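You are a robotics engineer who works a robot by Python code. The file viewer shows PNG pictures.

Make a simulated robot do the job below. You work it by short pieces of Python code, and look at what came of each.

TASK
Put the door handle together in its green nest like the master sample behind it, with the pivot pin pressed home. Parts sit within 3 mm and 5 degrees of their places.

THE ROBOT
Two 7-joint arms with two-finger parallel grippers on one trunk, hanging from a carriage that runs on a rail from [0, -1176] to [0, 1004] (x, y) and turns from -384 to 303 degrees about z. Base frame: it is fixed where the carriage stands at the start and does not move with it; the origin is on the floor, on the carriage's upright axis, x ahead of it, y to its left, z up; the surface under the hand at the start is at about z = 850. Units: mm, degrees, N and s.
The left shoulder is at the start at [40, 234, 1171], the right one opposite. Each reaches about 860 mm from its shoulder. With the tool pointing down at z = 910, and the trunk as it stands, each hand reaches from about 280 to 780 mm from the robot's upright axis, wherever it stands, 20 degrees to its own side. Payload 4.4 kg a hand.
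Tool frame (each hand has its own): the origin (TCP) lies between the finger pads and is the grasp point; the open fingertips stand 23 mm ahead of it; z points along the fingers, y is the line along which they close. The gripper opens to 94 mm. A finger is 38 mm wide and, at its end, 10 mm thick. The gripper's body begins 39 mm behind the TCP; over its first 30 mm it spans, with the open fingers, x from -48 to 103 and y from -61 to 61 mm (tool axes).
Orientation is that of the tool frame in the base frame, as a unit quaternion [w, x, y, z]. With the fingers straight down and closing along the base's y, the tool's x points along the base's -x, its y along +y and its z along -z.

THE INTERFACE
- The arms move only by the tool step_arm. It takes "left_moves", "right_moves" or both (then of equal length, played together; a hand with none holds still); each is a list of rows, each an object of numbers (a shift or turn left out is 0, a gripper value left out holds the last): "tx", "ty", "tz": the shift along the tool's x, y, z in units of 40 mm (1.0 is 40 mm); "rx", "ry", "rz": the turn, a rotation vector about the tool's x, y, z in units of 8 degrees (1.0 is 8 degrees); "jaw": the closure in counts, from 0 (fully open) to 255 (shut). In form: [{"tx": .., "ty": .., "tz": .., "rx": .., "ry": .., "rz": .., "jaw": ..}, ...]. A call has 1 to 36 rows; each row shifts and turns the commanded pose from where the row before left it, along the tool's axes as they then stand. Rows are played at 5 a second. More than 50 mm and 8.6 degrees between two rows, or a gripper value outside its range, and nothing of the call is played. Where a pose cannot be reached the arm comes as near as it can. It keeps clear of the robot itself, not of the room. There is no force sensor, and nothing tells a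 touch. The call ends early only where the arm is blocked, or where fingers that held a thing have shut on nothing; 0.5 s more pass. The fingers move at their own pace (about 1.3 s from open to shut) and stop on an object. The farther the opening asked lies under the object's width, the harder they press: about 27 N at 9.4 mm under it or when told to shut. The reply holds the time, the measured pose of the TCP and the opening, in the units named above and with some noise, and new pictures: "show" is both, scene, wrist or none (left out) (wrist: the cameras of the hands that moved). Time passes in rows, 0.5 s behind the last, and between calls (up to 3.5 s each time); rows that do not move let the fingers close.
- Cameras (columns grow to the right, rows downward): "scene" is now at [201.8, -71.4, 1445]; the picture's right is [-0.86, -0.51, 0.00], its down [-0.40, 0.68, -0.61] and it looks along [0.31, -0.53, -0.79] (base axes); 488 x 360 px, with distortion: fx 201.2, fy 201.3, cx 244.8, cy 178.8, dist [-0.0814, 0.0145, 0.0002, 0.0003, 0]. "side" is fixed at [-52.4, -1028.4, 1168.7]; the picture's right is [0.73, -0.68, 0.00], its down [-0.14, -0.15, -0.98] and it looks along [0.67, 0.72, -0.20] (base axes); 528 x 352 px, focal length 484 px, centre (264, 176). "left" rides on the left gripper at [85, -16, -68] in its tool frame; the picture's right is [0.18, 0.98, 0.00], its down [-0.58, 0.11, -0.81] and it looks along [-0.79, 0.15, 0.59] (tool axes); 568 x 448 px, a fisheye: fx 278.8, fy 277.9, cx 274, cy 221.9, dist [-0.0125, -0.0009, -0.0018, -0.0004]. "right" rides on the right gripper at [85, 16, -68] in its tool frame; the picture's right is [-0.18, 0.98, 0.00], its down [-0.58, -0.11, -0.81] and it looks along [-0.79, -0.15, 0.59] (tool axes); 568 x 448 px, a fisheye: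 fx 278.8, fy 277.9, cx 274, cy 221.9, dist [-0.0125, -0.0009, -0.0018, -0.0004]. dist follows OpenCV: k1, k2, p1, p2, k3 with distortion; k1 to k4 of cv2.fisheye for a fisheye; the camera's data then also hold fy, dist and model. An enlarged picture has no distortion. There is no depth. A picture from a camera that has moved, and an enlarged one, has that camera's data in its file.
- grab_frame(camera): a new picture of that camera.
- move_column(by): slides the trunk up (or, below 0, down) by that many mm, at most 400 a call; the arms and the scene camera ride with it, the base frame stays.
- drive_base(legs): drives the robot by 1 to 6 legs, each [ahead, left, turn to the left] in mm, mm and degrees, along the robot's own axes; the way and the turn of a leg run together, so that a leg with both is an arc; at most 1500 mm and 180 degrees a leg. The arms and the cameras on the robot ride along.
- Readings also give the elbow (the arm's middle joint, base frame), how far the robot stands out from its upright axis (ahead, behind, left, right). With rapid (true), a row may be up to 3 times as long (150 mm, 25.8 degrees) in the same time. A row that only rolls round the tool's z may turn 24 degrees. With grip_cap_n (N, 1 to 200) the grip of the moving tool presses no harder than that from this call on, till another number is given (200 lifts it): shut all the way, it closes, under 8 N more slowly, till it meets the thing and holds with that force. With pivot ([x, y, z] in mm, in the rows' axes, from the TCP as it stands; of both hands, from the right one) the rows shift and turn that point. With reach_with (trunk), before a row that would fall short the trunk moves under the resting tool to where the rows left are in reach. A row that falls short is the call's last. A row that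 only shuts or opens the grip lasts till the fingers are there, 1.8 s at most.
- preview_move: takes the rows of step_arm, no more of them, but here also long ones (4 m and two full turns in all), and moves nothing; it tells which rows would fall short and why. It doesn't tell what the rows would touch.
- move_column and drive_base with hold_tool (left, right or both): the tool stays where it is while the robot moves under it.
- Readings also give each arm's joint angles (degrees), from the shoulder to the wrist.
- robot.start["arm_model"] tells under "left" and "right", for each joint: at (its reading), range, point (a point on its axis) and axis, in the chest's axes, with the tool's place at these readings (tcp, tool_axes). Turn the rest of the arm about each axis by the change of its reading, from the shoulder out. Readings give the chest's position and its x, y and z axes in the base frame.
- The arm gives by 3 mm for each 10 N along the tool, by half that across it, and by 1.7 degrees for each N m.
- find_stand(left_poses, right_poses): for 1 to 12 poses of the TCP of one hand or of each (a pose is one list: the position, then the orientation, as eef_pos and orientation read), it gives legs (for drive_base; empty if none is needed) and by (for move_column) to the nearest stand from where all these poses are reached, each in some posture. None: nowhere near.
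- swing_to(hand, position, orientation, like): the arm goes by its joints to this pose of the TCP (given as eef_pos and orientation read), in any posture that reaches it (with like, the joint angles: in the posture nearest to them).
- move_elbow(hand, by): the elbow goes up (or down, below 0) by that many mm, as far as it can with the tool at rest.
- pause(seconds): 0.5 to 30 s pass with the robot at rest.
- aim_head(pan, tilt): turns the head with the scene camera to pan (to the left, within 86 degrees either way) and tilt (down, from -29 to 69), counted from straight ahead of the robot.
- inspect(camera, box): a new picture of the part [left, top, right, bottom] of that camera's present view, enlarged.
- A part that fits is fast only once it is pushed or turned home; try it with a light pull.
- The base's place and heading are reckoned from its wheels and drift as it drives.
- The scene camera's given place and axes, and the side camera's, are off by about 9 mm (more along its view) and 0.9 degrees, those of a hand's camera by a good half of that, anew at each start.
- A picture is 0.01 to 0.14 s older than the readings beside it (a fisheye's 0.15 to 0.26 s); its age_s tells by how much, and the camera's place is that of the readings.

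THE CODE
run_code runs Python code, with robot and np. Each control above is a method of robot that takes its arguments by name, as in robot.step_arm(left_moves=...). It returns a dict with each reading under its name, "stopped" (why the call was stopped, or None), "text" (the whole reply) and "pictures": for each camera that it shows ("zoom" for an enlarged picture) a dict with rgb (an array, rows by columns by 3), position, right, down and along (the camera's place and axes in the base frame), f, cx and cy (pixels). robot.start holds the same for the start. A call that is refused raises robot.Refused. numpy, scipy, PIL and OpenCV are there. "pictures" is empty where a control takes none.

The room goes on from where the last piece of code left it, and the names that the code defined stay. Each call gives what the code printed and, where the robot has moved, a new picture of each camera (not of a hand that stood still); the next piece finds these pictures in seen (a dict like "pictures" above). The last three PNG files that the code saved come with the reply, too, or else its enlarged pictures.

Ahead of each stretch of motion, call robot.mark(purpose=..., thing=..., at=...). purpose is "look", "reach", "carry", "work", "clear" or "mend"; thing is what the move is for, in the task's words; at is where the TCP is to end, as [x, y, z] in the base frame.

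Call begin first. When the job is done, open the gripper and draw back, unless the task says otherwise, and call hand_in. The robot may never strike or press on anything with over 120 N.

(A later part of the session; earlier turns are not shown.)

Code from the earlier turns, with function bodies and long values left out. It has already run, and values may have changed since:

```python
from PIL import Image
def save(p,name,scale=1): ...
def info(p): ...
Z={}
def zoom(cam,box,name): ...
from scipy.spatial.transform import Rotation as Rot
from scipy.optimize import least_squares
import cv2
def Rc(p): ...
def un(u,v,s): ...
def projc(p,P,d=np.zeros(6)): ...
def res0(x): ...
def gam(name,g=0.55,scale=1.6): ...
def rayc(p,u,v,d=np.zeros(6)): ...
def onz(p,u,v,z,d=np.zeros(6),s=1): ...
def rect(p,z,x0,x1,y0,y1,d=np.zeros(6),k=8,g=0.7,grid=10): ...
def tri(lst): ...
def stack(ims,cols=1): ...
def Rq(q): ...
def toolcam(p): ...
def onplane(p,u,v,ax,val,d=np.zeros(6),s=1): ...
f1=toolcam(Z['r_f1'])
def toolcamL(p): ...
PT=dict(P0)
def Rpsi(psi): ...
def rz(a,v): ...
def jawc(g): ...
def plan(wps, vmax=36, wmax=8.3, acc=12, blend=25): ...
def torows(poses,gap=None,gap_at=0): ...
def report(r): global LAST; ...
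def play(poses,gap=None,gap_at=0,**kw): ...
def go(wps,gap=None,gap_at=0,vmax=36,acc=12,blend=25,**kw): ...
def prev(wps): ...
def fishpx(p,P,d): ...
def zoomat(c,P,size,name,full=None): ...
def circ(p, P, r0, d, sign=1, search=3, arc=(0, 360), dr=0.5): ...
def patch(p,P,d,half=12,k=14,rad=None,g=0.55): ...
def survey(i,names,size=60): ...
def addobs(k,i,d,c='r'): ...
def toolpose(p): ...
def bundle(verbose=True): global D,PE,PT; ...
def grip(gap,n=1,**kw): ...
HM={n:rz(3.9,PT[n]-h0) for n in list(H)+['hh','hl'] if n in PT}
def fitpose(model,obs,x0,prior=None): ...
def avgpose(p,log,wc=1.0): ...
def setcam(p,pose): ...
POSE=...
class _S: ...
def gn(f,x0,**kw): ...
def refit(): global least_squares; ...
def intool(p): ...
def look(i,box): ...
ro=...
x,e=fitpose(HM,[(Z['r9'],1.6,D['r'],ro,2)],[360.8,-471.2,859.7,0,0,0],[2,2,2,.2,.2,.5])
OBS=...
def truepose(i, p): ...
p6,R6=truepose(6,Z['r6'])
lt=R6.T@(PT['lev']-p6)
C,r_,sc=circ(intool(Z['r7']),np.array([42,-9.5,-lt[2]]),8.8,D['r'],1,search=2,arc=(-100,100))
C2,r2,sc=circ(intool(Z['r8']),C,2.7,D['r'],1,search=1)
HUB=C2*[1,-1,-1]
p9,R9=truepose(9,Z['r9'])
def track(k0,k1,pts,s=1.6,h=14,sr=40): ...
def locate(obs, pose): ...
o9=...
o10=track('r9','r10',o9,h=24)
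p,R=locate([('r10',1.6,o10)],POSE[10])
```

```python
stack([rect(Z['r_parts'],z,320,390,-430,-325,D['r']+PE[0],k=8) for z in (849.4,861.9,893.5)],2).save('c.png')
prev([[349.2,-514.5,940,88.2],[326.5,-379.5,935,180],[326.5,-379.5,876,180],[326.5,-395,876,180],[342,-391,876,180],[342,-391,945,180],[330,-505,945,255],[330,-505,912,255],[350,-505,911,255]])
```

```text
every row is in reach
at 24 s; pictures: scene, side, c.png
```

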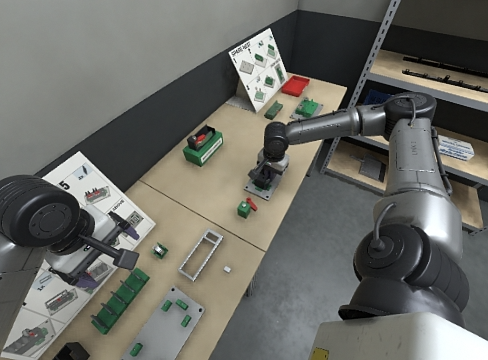

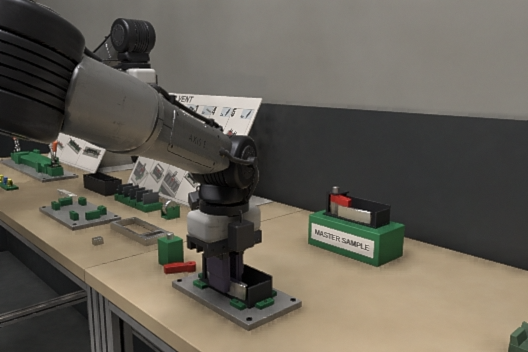

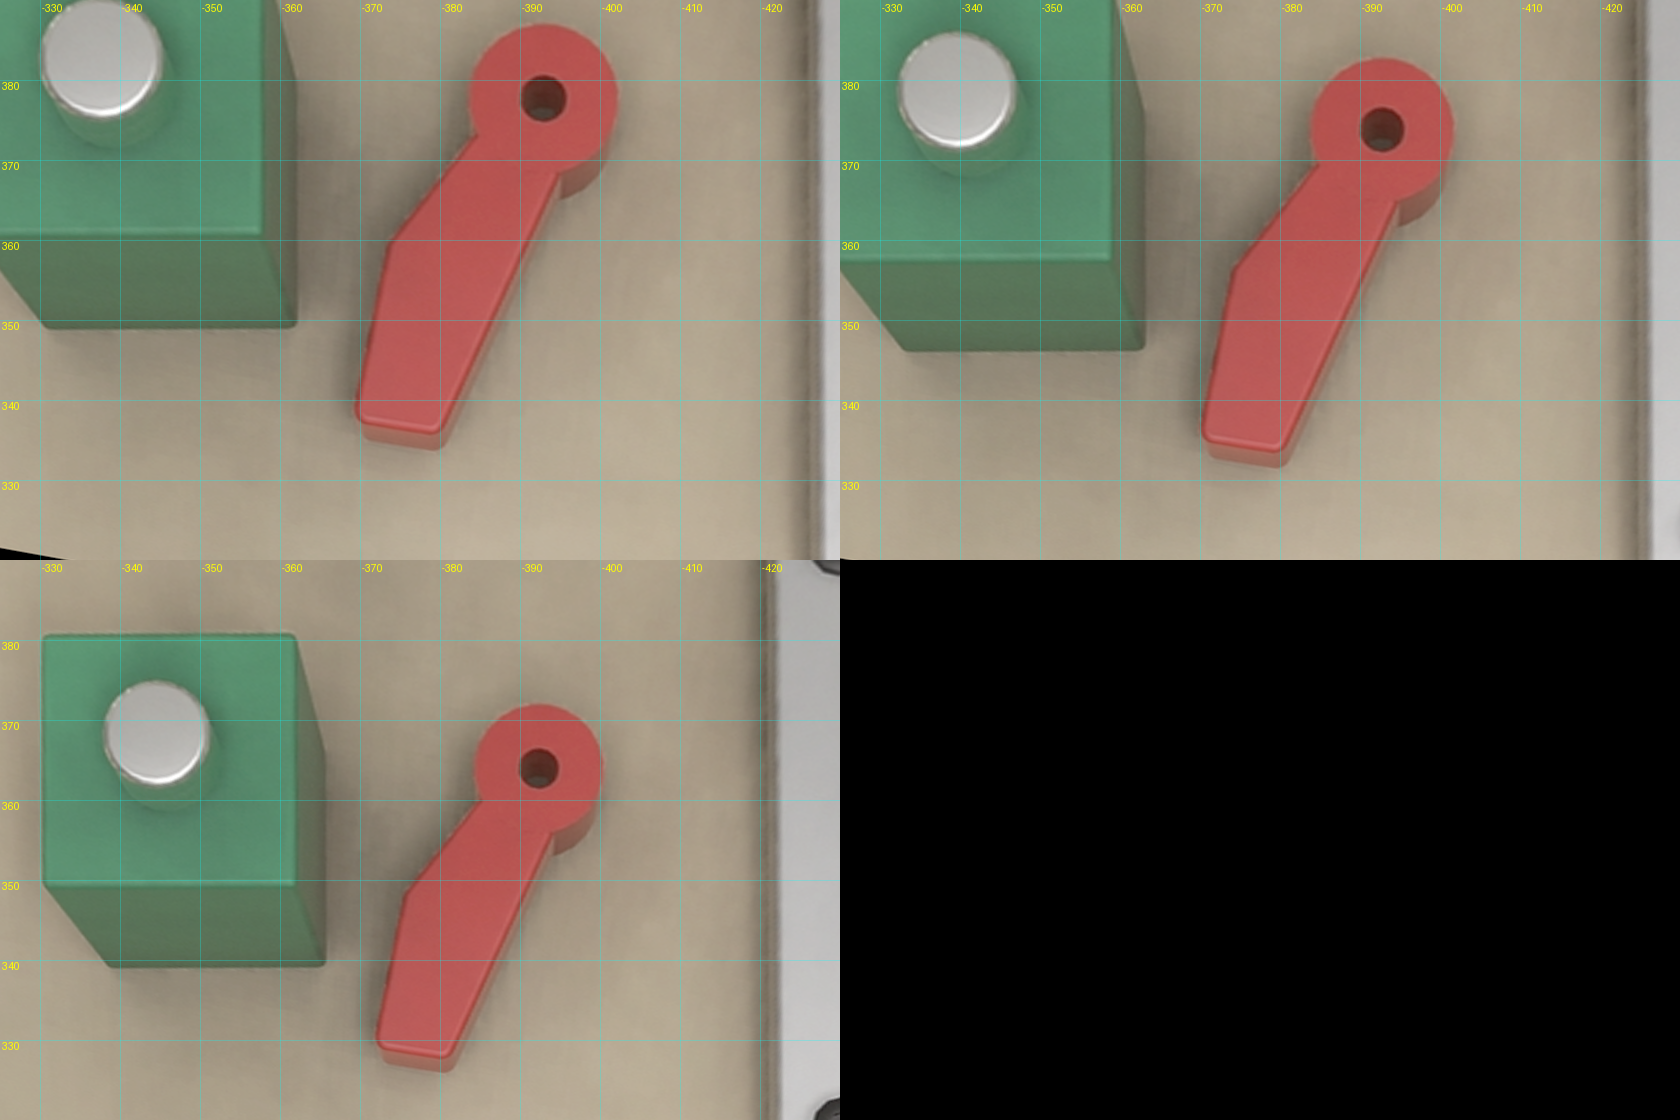

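```python
robot.mark(purpose='clear',thing='chrome handle lever',at=[349.2,-514.5,940])
grip(26)
robot.mark(purpose='reach',thing='red lock lever',at=[326.3,-395,876])
ps=plan([[349.2,-514.55,948,88.2],[326.3,-379.5,925,180],[326.3,-379.5,876,180]],blend=[14,20],vmax=34)
ps=np.r_[ps,[[326.3,y,876,180] for y in(-382.5,-386.5,-390.5,-393.5,-395)]]
print(ps)
```

```text
t 24.5 stopped None pos [ 349.3 -514.5  894. ] err [0.1  0.05 1.5 ] rot err [-0.16  0.    0.02] gap 26.1 j [28.7, 92.8, -50.1, 114.6, 83.0, -69.6, 115.9] elbow [58.2, -607.3, 1174.0] chest [-0.9, 0.2, 1168.5]
[[ 349.2  -514.55  899.33   88.2 ]
 [ 349.2  -514.55  917.54   88.2 ]
 [ 348.82 -512.32  946.04   89.72]
 [ 346.86 -500.74  945.65   97.59]
 [ 344.89 -489.16  943.68  105.46]
 [ 342.93 -477.58  941.7   113.33]
 [ 340.97 -466.    939.73  121.2 ]
 [ 339.   -454.42  937.76  129.07]
 [ 337.04 -442.84  935.79  136.94]
 [ 335.08 -431.26  933.82  144.82]
 [ 333.11 -419.68  931.84  152.69]
 [ 331.15 -408.1   929.87  160.56]
 [ 329.19 -396.52  927.9   168.43]
 [ 327.22 -384.94  925.57  176.3 ]
 [ 326.3  -379.5   901.04  180.  ]
 [ 326.3  -379.5   882.83  180.  ]
 [ 326.3  -379.5   876.    180.  ]
 [ 326.3  -382.5   876.    180.  ]
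 [ 326.3  -386.5   876.    180.  ]
 [ 326.3  -390.5   876.    180.  ]
 [ 326.3  -393.5   876.    180.  ]
 [ 326.3  -395.    876.    180.  ]]
at 25 s; pictures: scene, right, side
```

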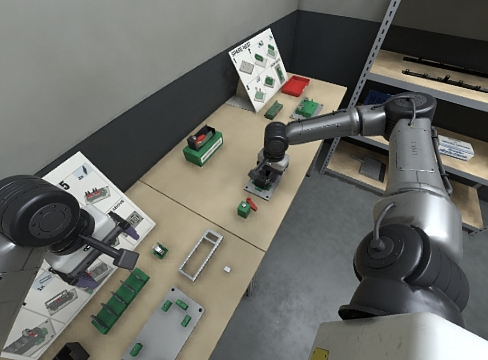

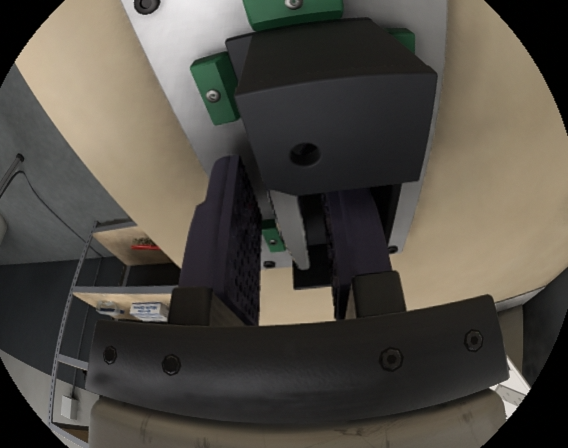

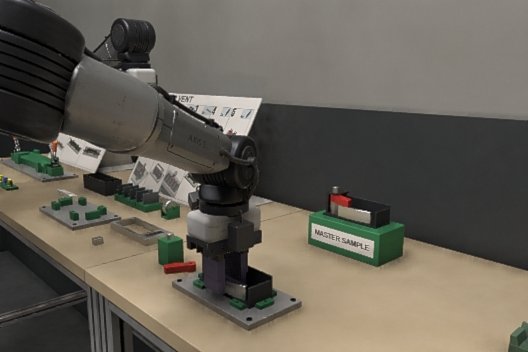

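```python
look(11,[230,20,480,230]); zoom('right',[245,175,345,295],'r11_b'); setcam(Z['r11_b'],POSE[11])
ps=np.r_[ps[:14],[[326.3,-379.5,z,180] for z in(912,896,884,878,876)],ps[17:]]
robot.mark(purpose='reach',thing='red lock lever',at=[326.3,-395,876])
r=play(ps)
look(12,[220,140,400,320]); gam('r12',.6)
zoomat('s',[355,-490,880],88,'s12'); gam('s12',.6,2.2)
rect(Z['r12'],861.9,320,395,-430,-350,D['r'],k=10).save('a.png')
```

```text
pose [ 349.4  -514.44  893.25]
t 29.7 stopped None pos [ 324.8 -394.8  875.8] err [-1.5  0.2 -0.2] rot err [-0.11 -0.23 -0.23] gap 26.6 j [25.5, 83.7, -47.7, 130.7, 70.8, -77.2, 47.0] elbow [84.2, -604.0, 1121.5] chest [-0.9, 0.2, 1168.5]
pose [ 325.16 -394.91  876.15]
at 30 s; pictures: scene, right, side, r12.png, s12.png, a.png
```

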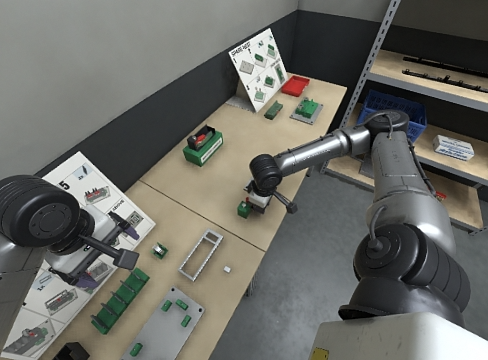

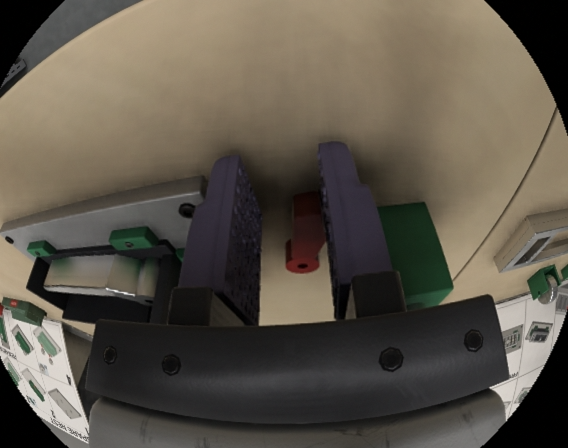

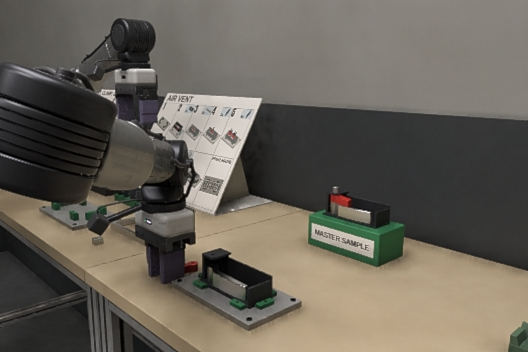

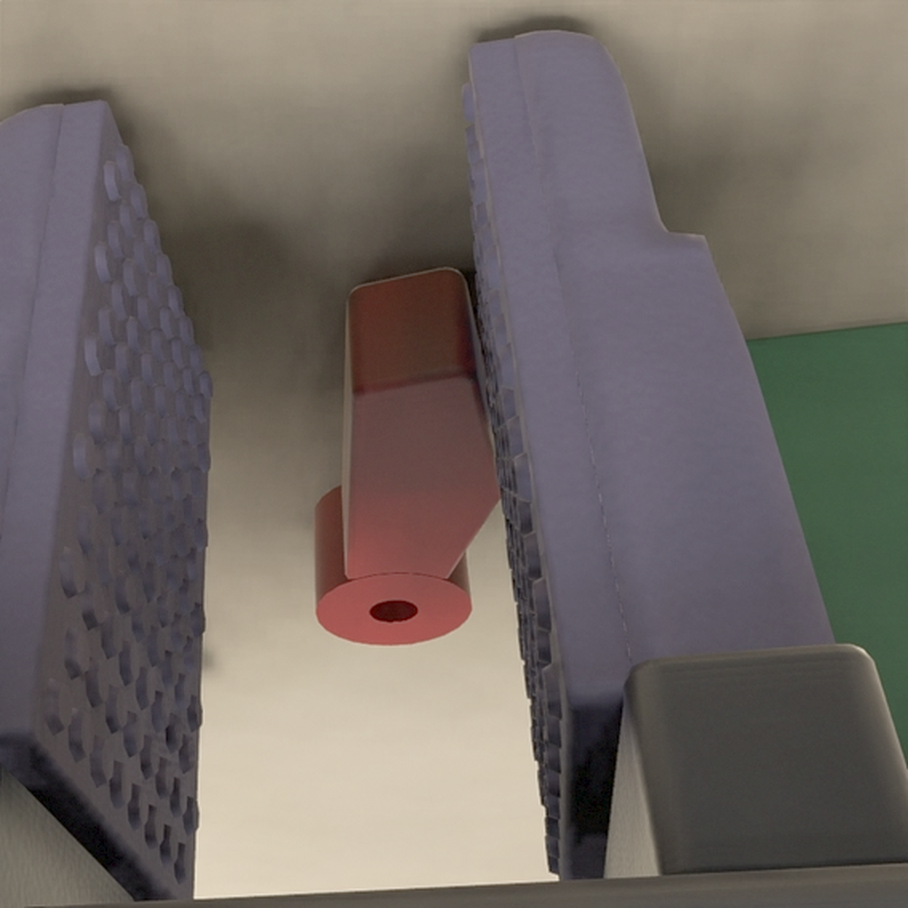

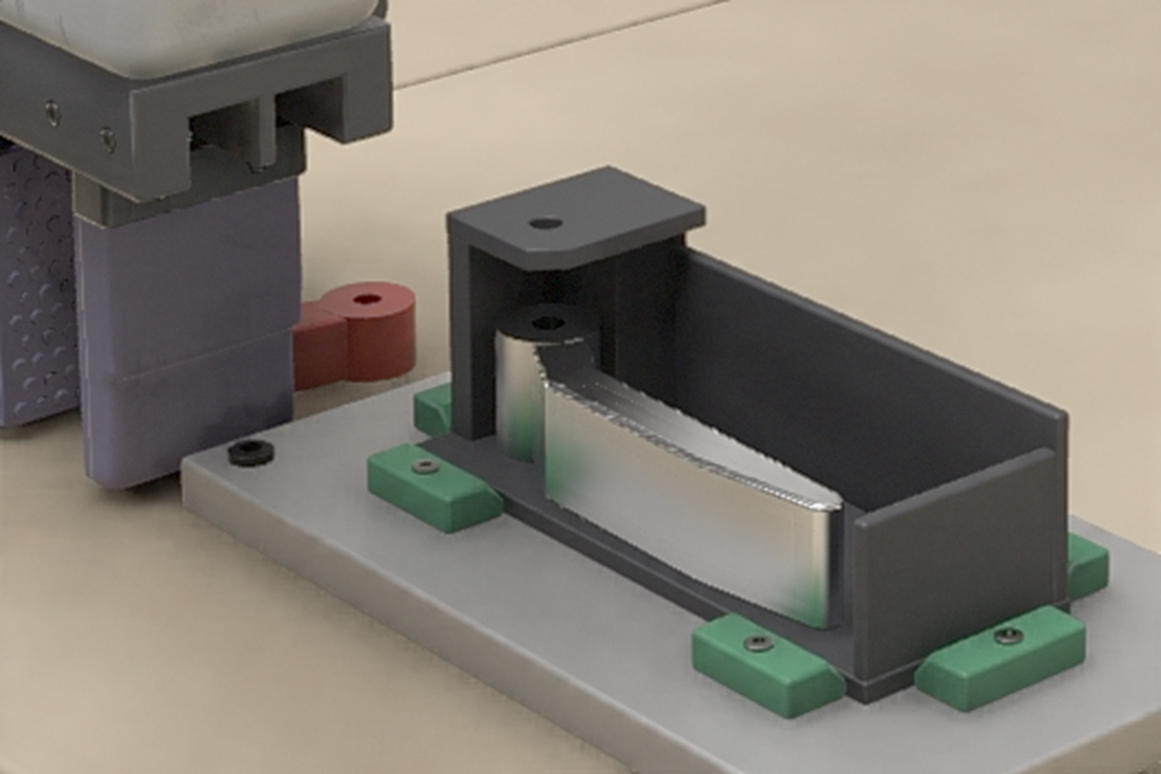

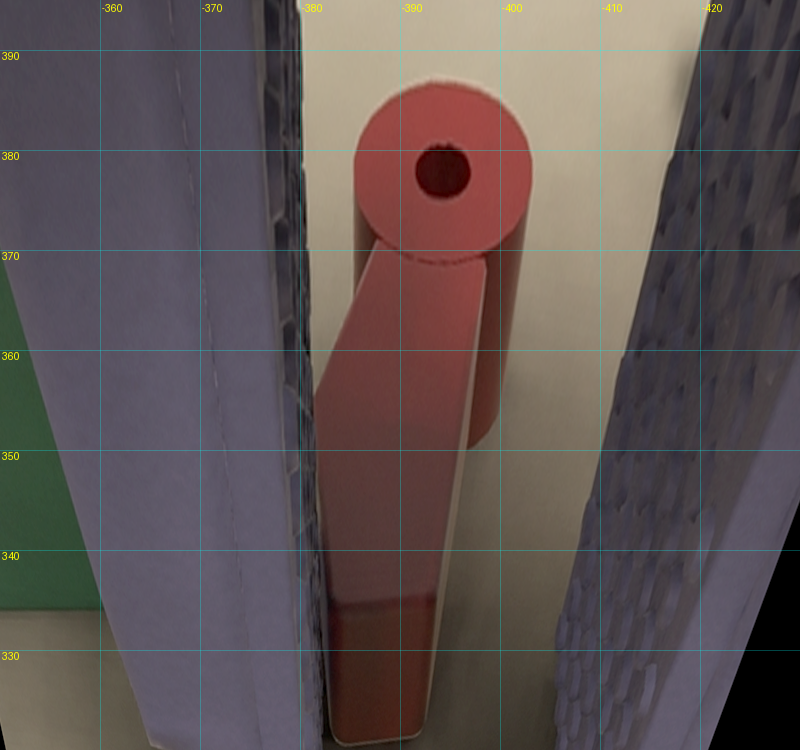

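```python
for z in (884.3,884.8): print('hub hole side',onz(Z['s12'],547,324,z,D['s'],2.2))
print('ear hole side',onz(Z['s12'],545,223,902.9,D['s'],2.2),'red',onz(Z['s12'],367,299,861.9,D['s'],2.2))
print(tri([(Z['s12'],(367,299),2.2,D['s']),(Z['r12'],(393,612),1.6,D['r'])]))
zoom('right',[30,200,200,335],'r12_b'); setcam(Z['r12_b'],POSE[12]); gam('r12_b',.6)
robot.mark(purpose='reach',thing='red lock lever',at=[343.9,-391,876])
r=go([[328,-390.8,876,178.5],[344.3,-391.1,876,175]],vmax=7,acc=3,blend=2)
look(13,[220,140,400,320]); gam('r13',.6)
rect(Z['r13'],861.9,320,395,-430,-350,D['r'],k=10).save('a.png')
```

```text
hub hole side [ 361.05 -471.14  884.3 ]
hub hole side [ 360.32 -472.13  884.8 ]
ear hole side [ 360.65 -471.56  902.9 ] red [ 375.93 -394.56  861.9 ]
(array([ 376.26, -394.33,  862.23]), [0.47, 0.47])
t 31.3 stopped None pos [ 345.1 -390.8  876.3] err [0.8 0.3 0.3] rot err [-0.   -0.11  0.19] gap 26.0 j [27.4, 79.9, -46.7, 128.0, 71.0, -81.0, 50.6] elbow [101.3, -597.2, 1098.9] chest [-0.8, 0.2, 1168.5]
pose [ 344.62 -391.3   876.19]
at 31 s; pictures: scene, right, side, r12_b.png, r13.png, a.png
```

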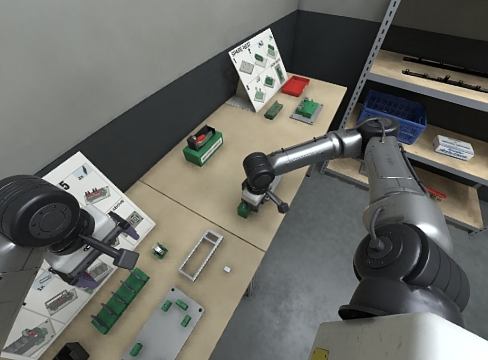

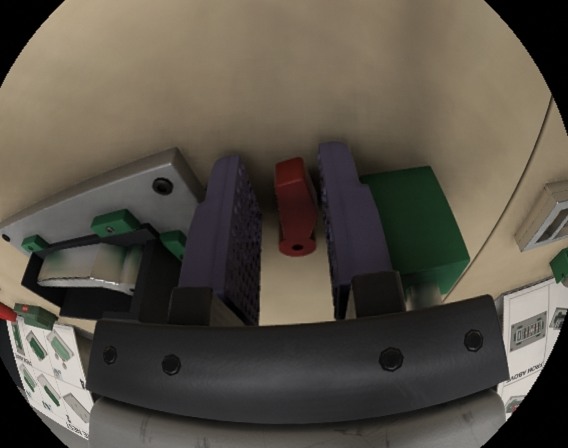

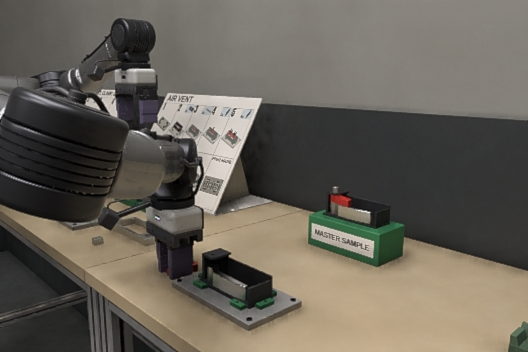

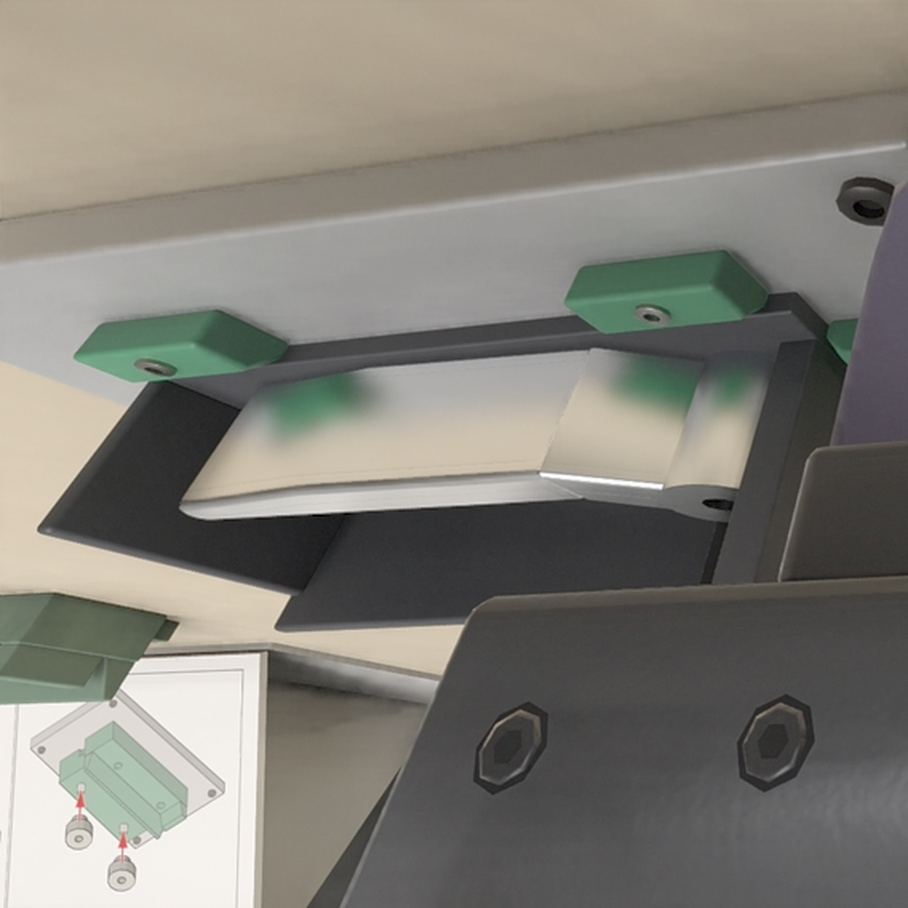

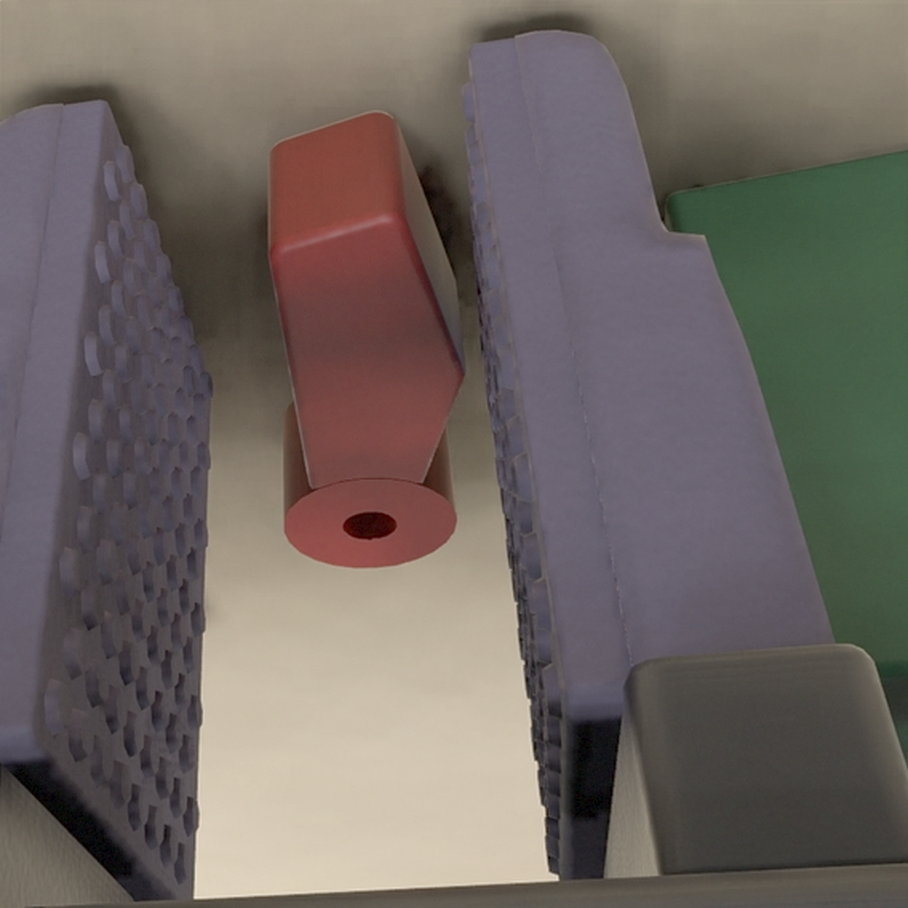

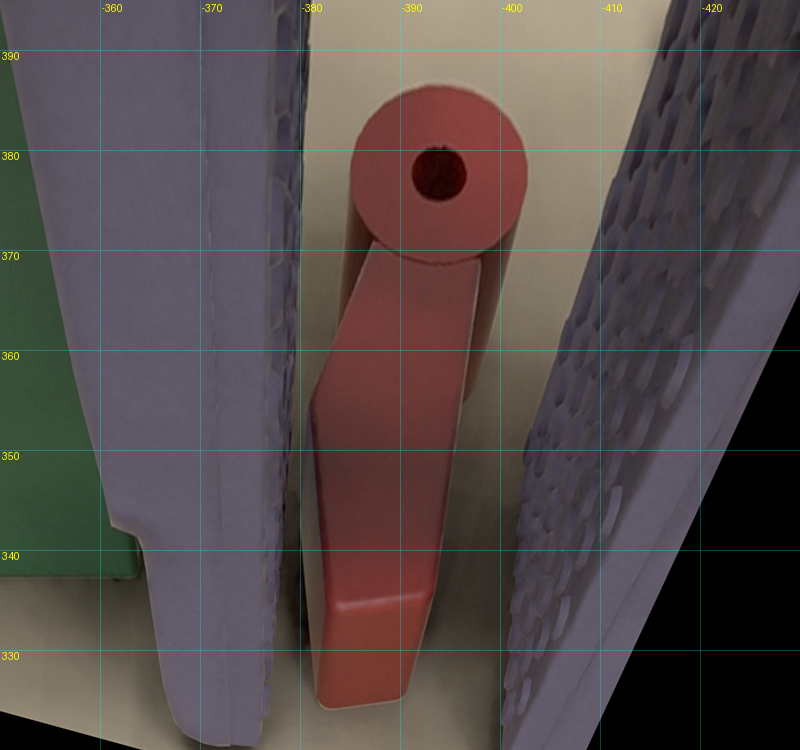

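```python
zoom('right',[260,205,335,280],'r13_h'); setcam(Z['r13_h'],POSE[13])
zoom('right',[15,140,205,330],'r13_b'); setcam(Z['r13_b'],POSE[13]); gam('r13_b',.6)
grip(0)
look(14,[220,140,400,320]); gam('r14',.6)
Z['r14_h']=robot.inspect(camera='right',box=[260,205,335,280])['pictures']['zoom']; setcam(Z['r14_h'],POSE[14])
rect(intool(Z['r14']),-14,-50,25,-25,25,D['r'],k=12).save('a.png')
```

```text
t 32.3 stopped None pos [ 345.2 -390.7  876.3] err [0.9 0.4 0.3] rot err [-0.12 -0.11  0.19] gap 14.5 j [27.4, 79.8, -46.7, 128.0, 71.0, -81.0, 50.6] elbow [101.3, -597.2, 1098.9] chest [-0.9, 0.2, 1168.5]
pose [ 344.7  -391.23  876.2 ]
at 32 s; pictures: scene, right, side, r13_b.png, r14.png, a.png
```

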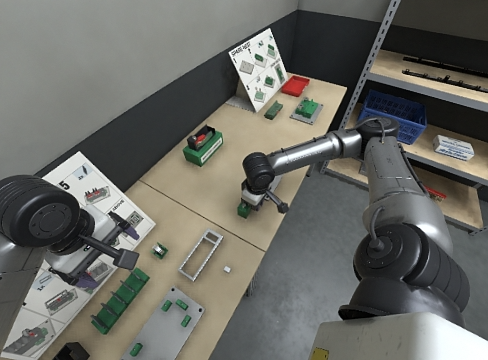

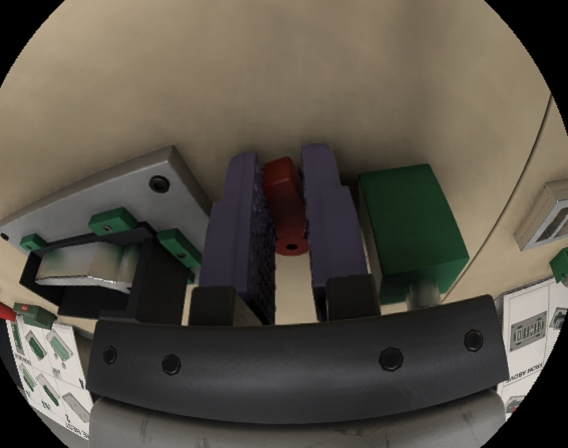

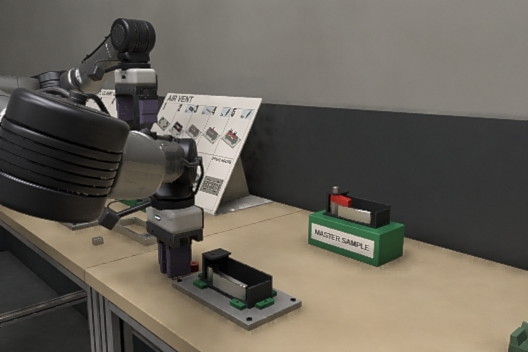

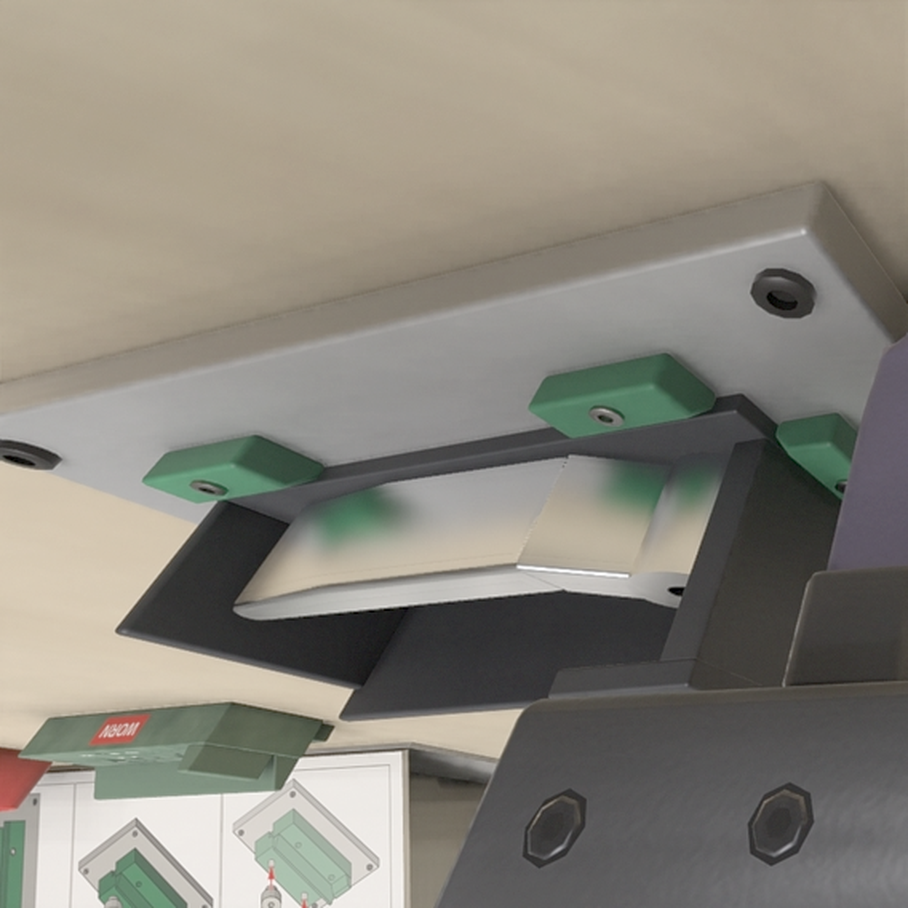

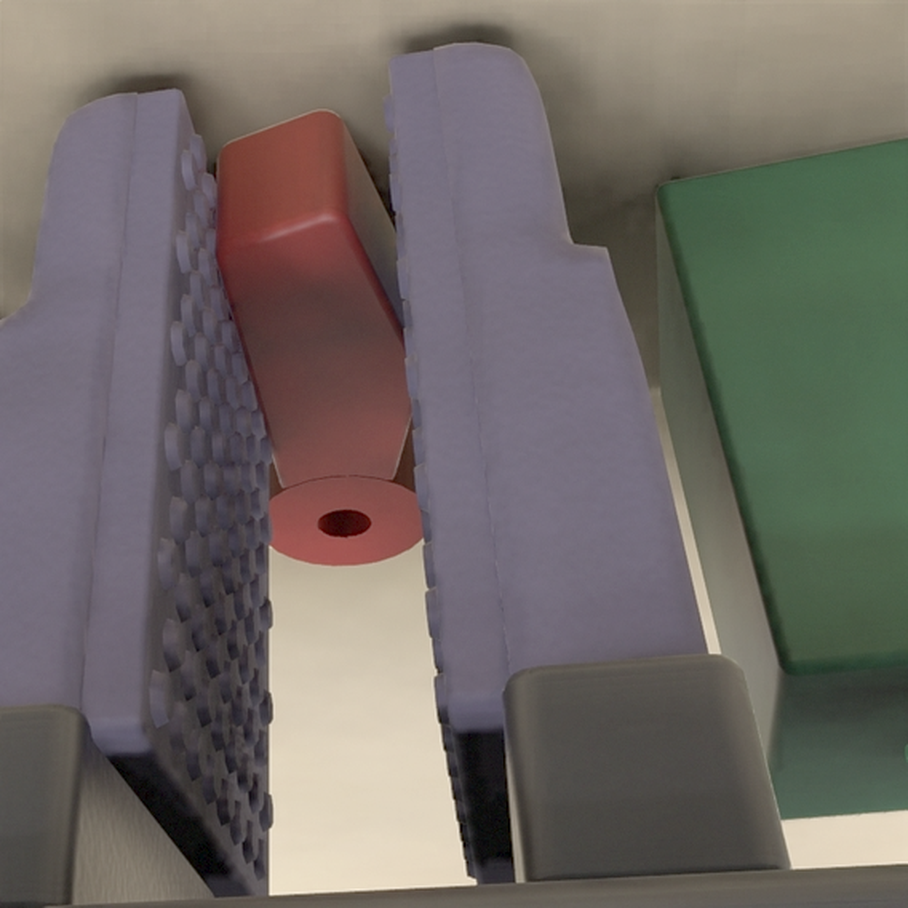

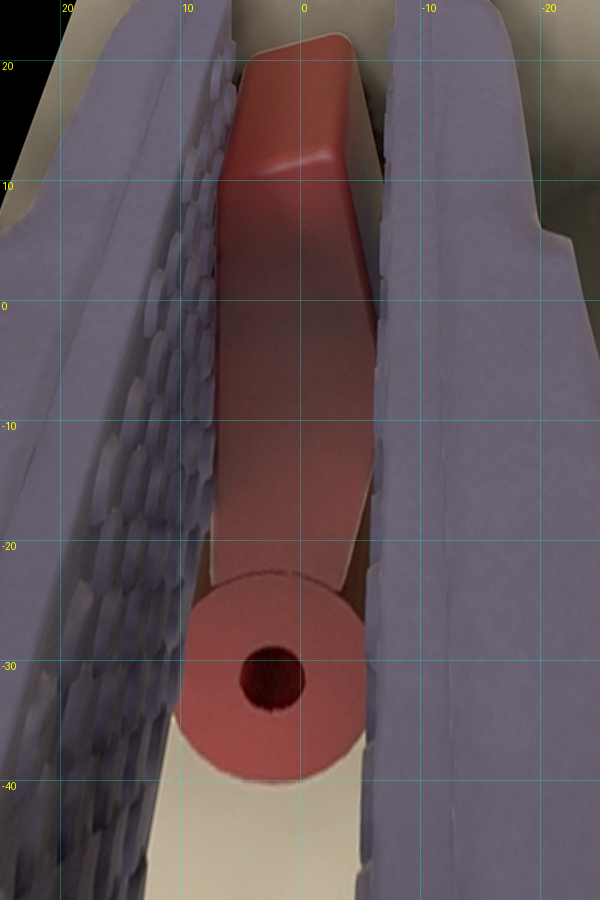

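```python
RH=np.array([-31.5,-2.3,14.]); PSR=255.7
tgt=np.array([360.3,-472.0,0])-Rpsi(PSR)@RH; print(tgt)
robot.mark(purpose='carry',thing='red lock lever',at=[float(tgt[0]),float(tgt[1]),911.2])
px,py=tgt[0]-20,tgt[1]-14
ps=plan([[344.3,-391.6,905,175],[332,-425,946,200],[px-3,py,946,PSR],[px,py,914,PSR]],blend=[15,30,14],vmax=34)
ps=np.r_[ps[ps[:,3]<PSR-.01],[[px-1.5,py,932,PSR],[px-.5,py,921,PSR],[px,py,916,PSR],[px,py,914,PSR]]]
for w in ps: print(w,(w[:3]+Rpsi(w[3])@RH)-[0,0,12.7])
```

```text
[ 350.29 -501.96   14.  ]
[ 344.3  -391.22  883.06  175.  ] [ 375.48 -396.26  856.36]
[ 343.97 -392.42  901.81  175.67] [ 375.21 -397.09  875.11]
[ 340.38 -402.23  918.05  182.96] [ 371.96 -402.9   891.35]
[ 336.38 -413.11  931.4   191.1 ] [ 367.73 -409.3   904.7 ]
[ 332.98 -424.42  942.33  199.24] [ 363.48 -416.21  915.63]
[ 331.38 -437.05  946.    207.38] [ 360.41 -424.61  919.3 ]
[ 330.69 -450.34  946.    215.52] [ 357.66 -433.91  919.3 ]
[ 330.   -463.64  946.    223.66] [ 354.38 -443.55  919.3 ]
[ 329.31 -476.93  946.    231.8 ] [ 350.6 -453.6  919.3]
[ 328.62 -490.22  946.    239.94] [ 346.39 -464.11  919.3 ]
[ 327.93 -503.51  946.    248.08] [ 341.83 -475.15  919.3 ]
[ 327.91 -515.34  939.75  255.32] [ 338.12 -485.45  913.05]
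[ 328.79 -515.96  932.    255.7 ] [ 338.8 -486.   905.3]
[ 329.79 -515.96  921.    255.7 ] [ 339.8 -486.   894.3]
[ 330.29 -515.96  916.    255.7 ] [ 340.3 -486.   889.3]
[ 330.29 -515.96  914.    255.7 ] [ 340.3 -486.   887.3]
at 32 s; pictures: none, as the robot has not moved
```

```python
r=play(ps)
look(15,[170,140,400,320]); gam('r15',.6)
Z['r15_h']=robot.inspect(camera='right',box=[260,205,335,280])['pictures']['zoom']; setcam(Z['r15_h'],POSE[15])
zoomat('s',[355,-490,880],88,'s15'); gam('s15',.6,2.2)
zoomat('c',[360,-485,880],40,'c15'); gam('c15',.6,2.5)
for k in('r14_h','r15_h'): print(circ(intool(Z[k]),RH*[1,-1,-1],2.7,D['r'],1,search=1.5))
```

```text
t 35.8 stopped None pos [ 330.3 -515.   915. ] err [0.01 0.96 1.  ] rot err [ 0.    0.   -0.24] gap 14.5 j [28.4, 98.1, -50.2, 118.5, 85.9, -67.9, -51.5] elbow [46.0, -608.2, 1204.1] chest [0.5, -0.6, 1165.6]
pose [ 330.31 -515.27  914.38]
(array([-31.6 ,   2.28, -14.  ]), np.float64(2.74), np.float64(0.4993295525896725))
(array([-31.56,   2.2 , -14.  ]), np.float64(2.74), np.float64(0.5219501594561047))
at 36 s; pictures: scene, right, side, r15.png, s15.png, c15.png
```

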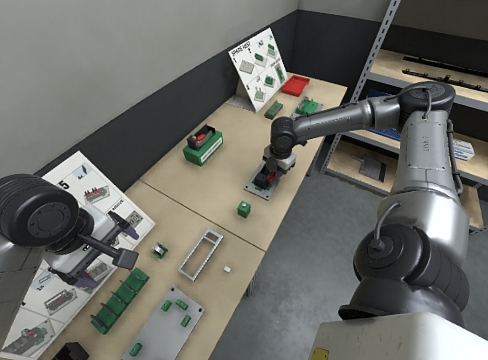

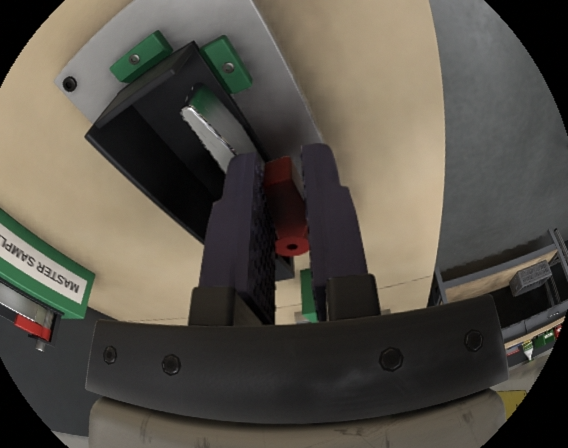

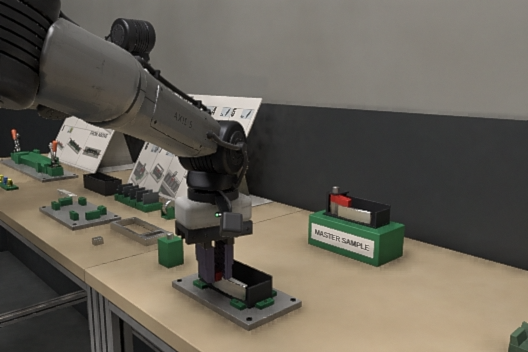

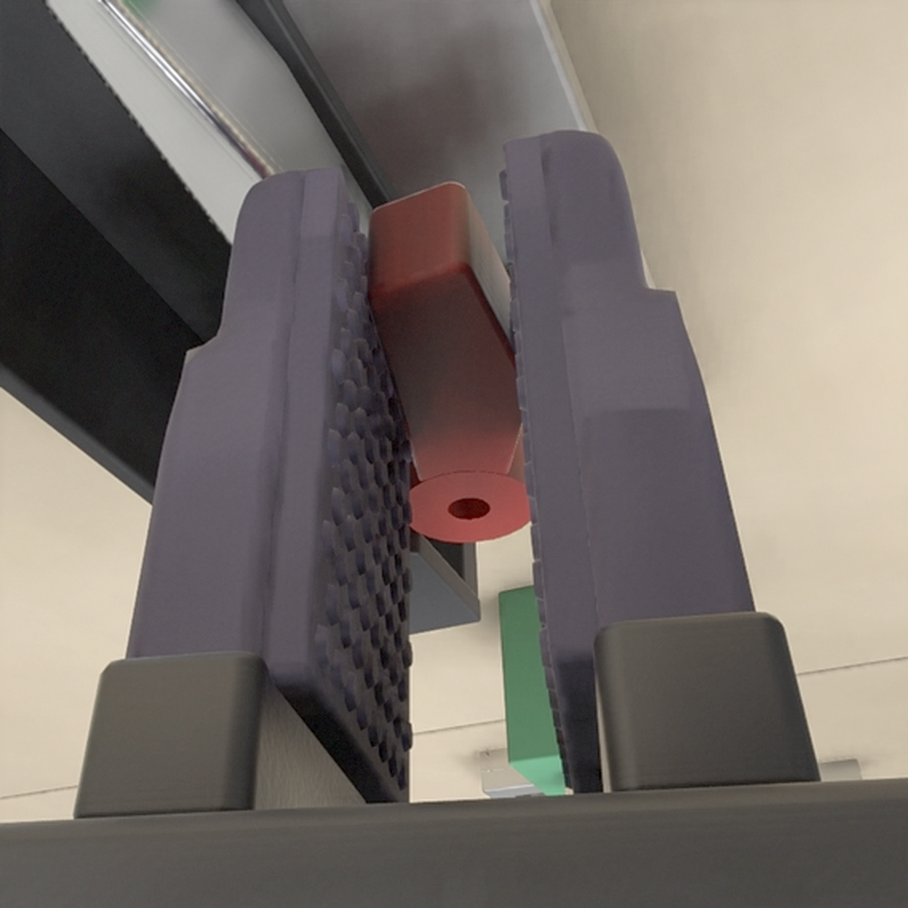

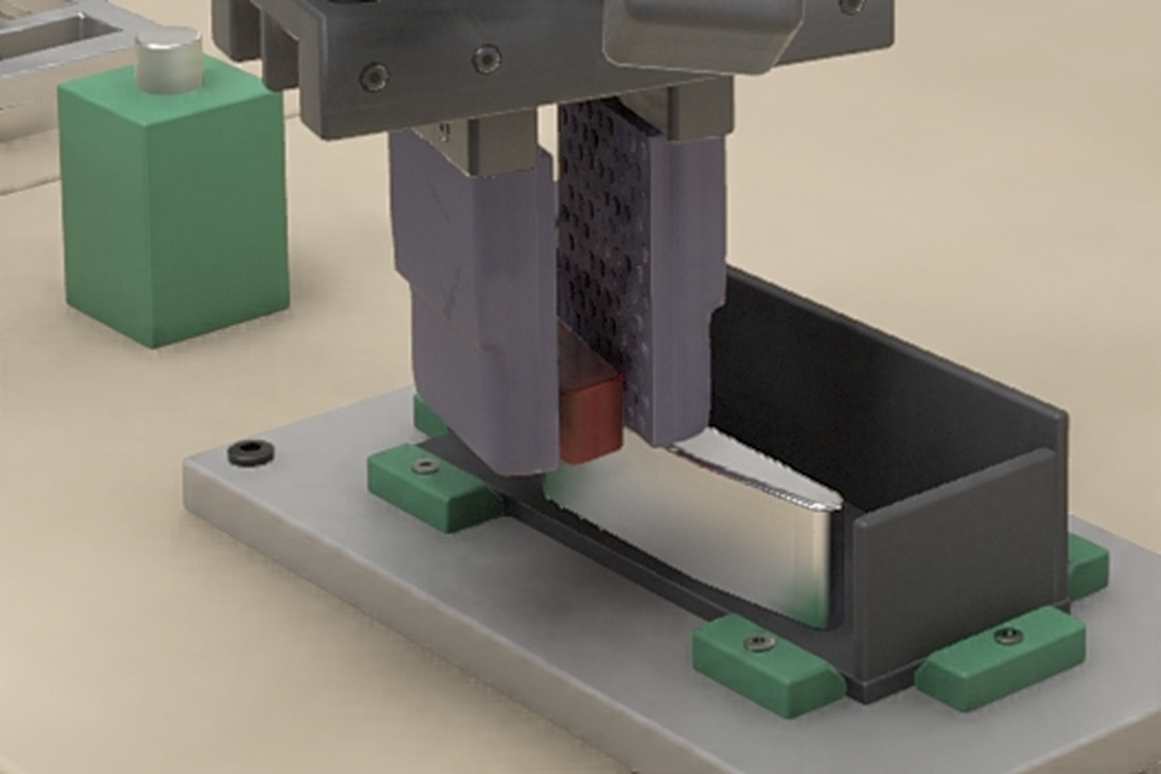

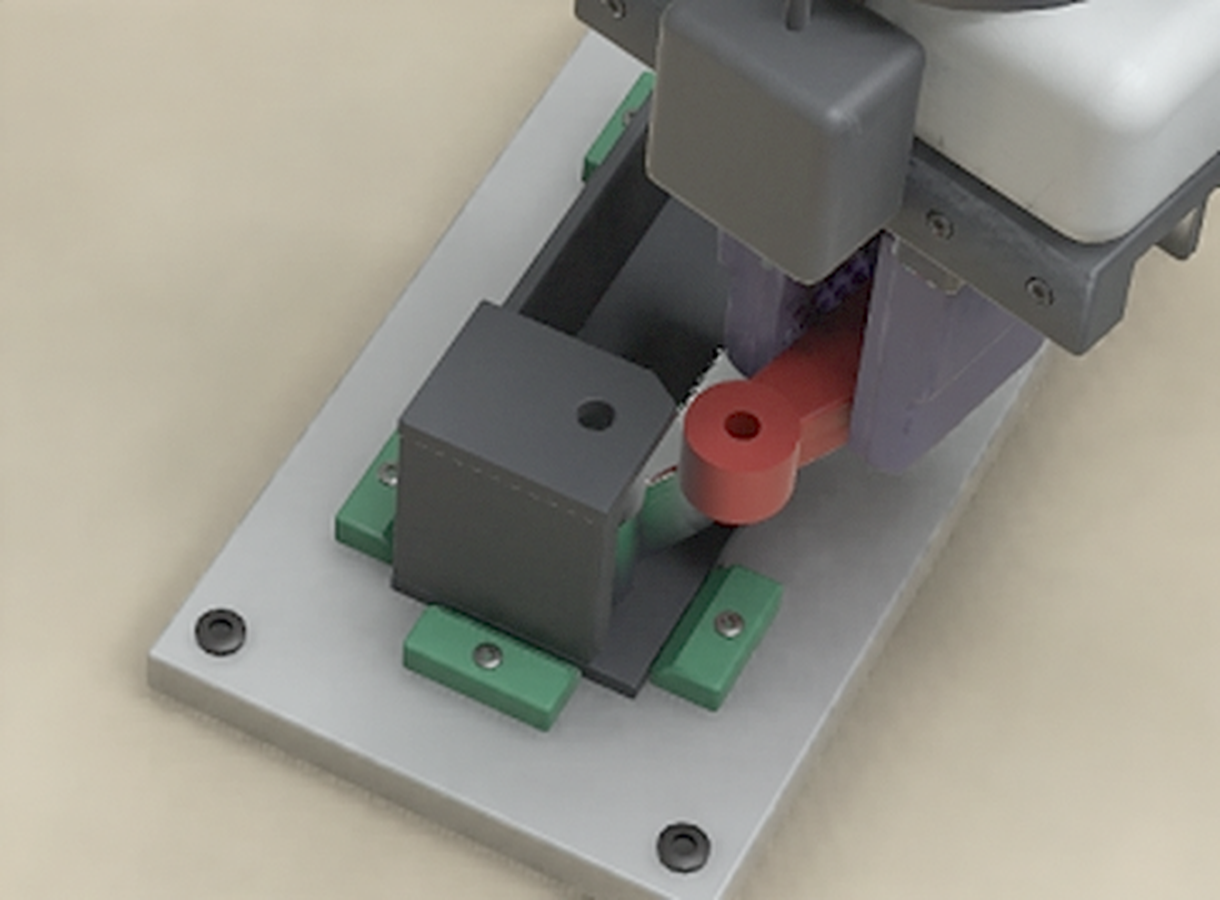

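```python
def rz_(k,i,box,g=.6): 
    Z[k]=robot.inspect(camera='right',box=box)['pictures']['zoom']; setcam(Z[k],POSE[i])
    if g: gam(k,g)
rz_('r15_s',15,[50,25,260,125])
gam('r15_h',.5)
zoomat('s',[645,-480,935],59,'s_m3'); 
a=Image.fromarray((255*(Z['s12']['rgb']/255.)**.45).astype(np.uint8)).crop((190,70,330,230)).resize((840,960),Image.LANCZOS)
b=Image.fromarray((255*(Z['s_m3']['rgb']/255.)**.5).astype(np.uint8)).crop((160,50,360,290)).resize((800,960),Image.LANCZOS)
stack([a,b],2).save('a.png')
```

```text
at 36 s; pictures: r15_s.png, r15_h.png, a.png
```

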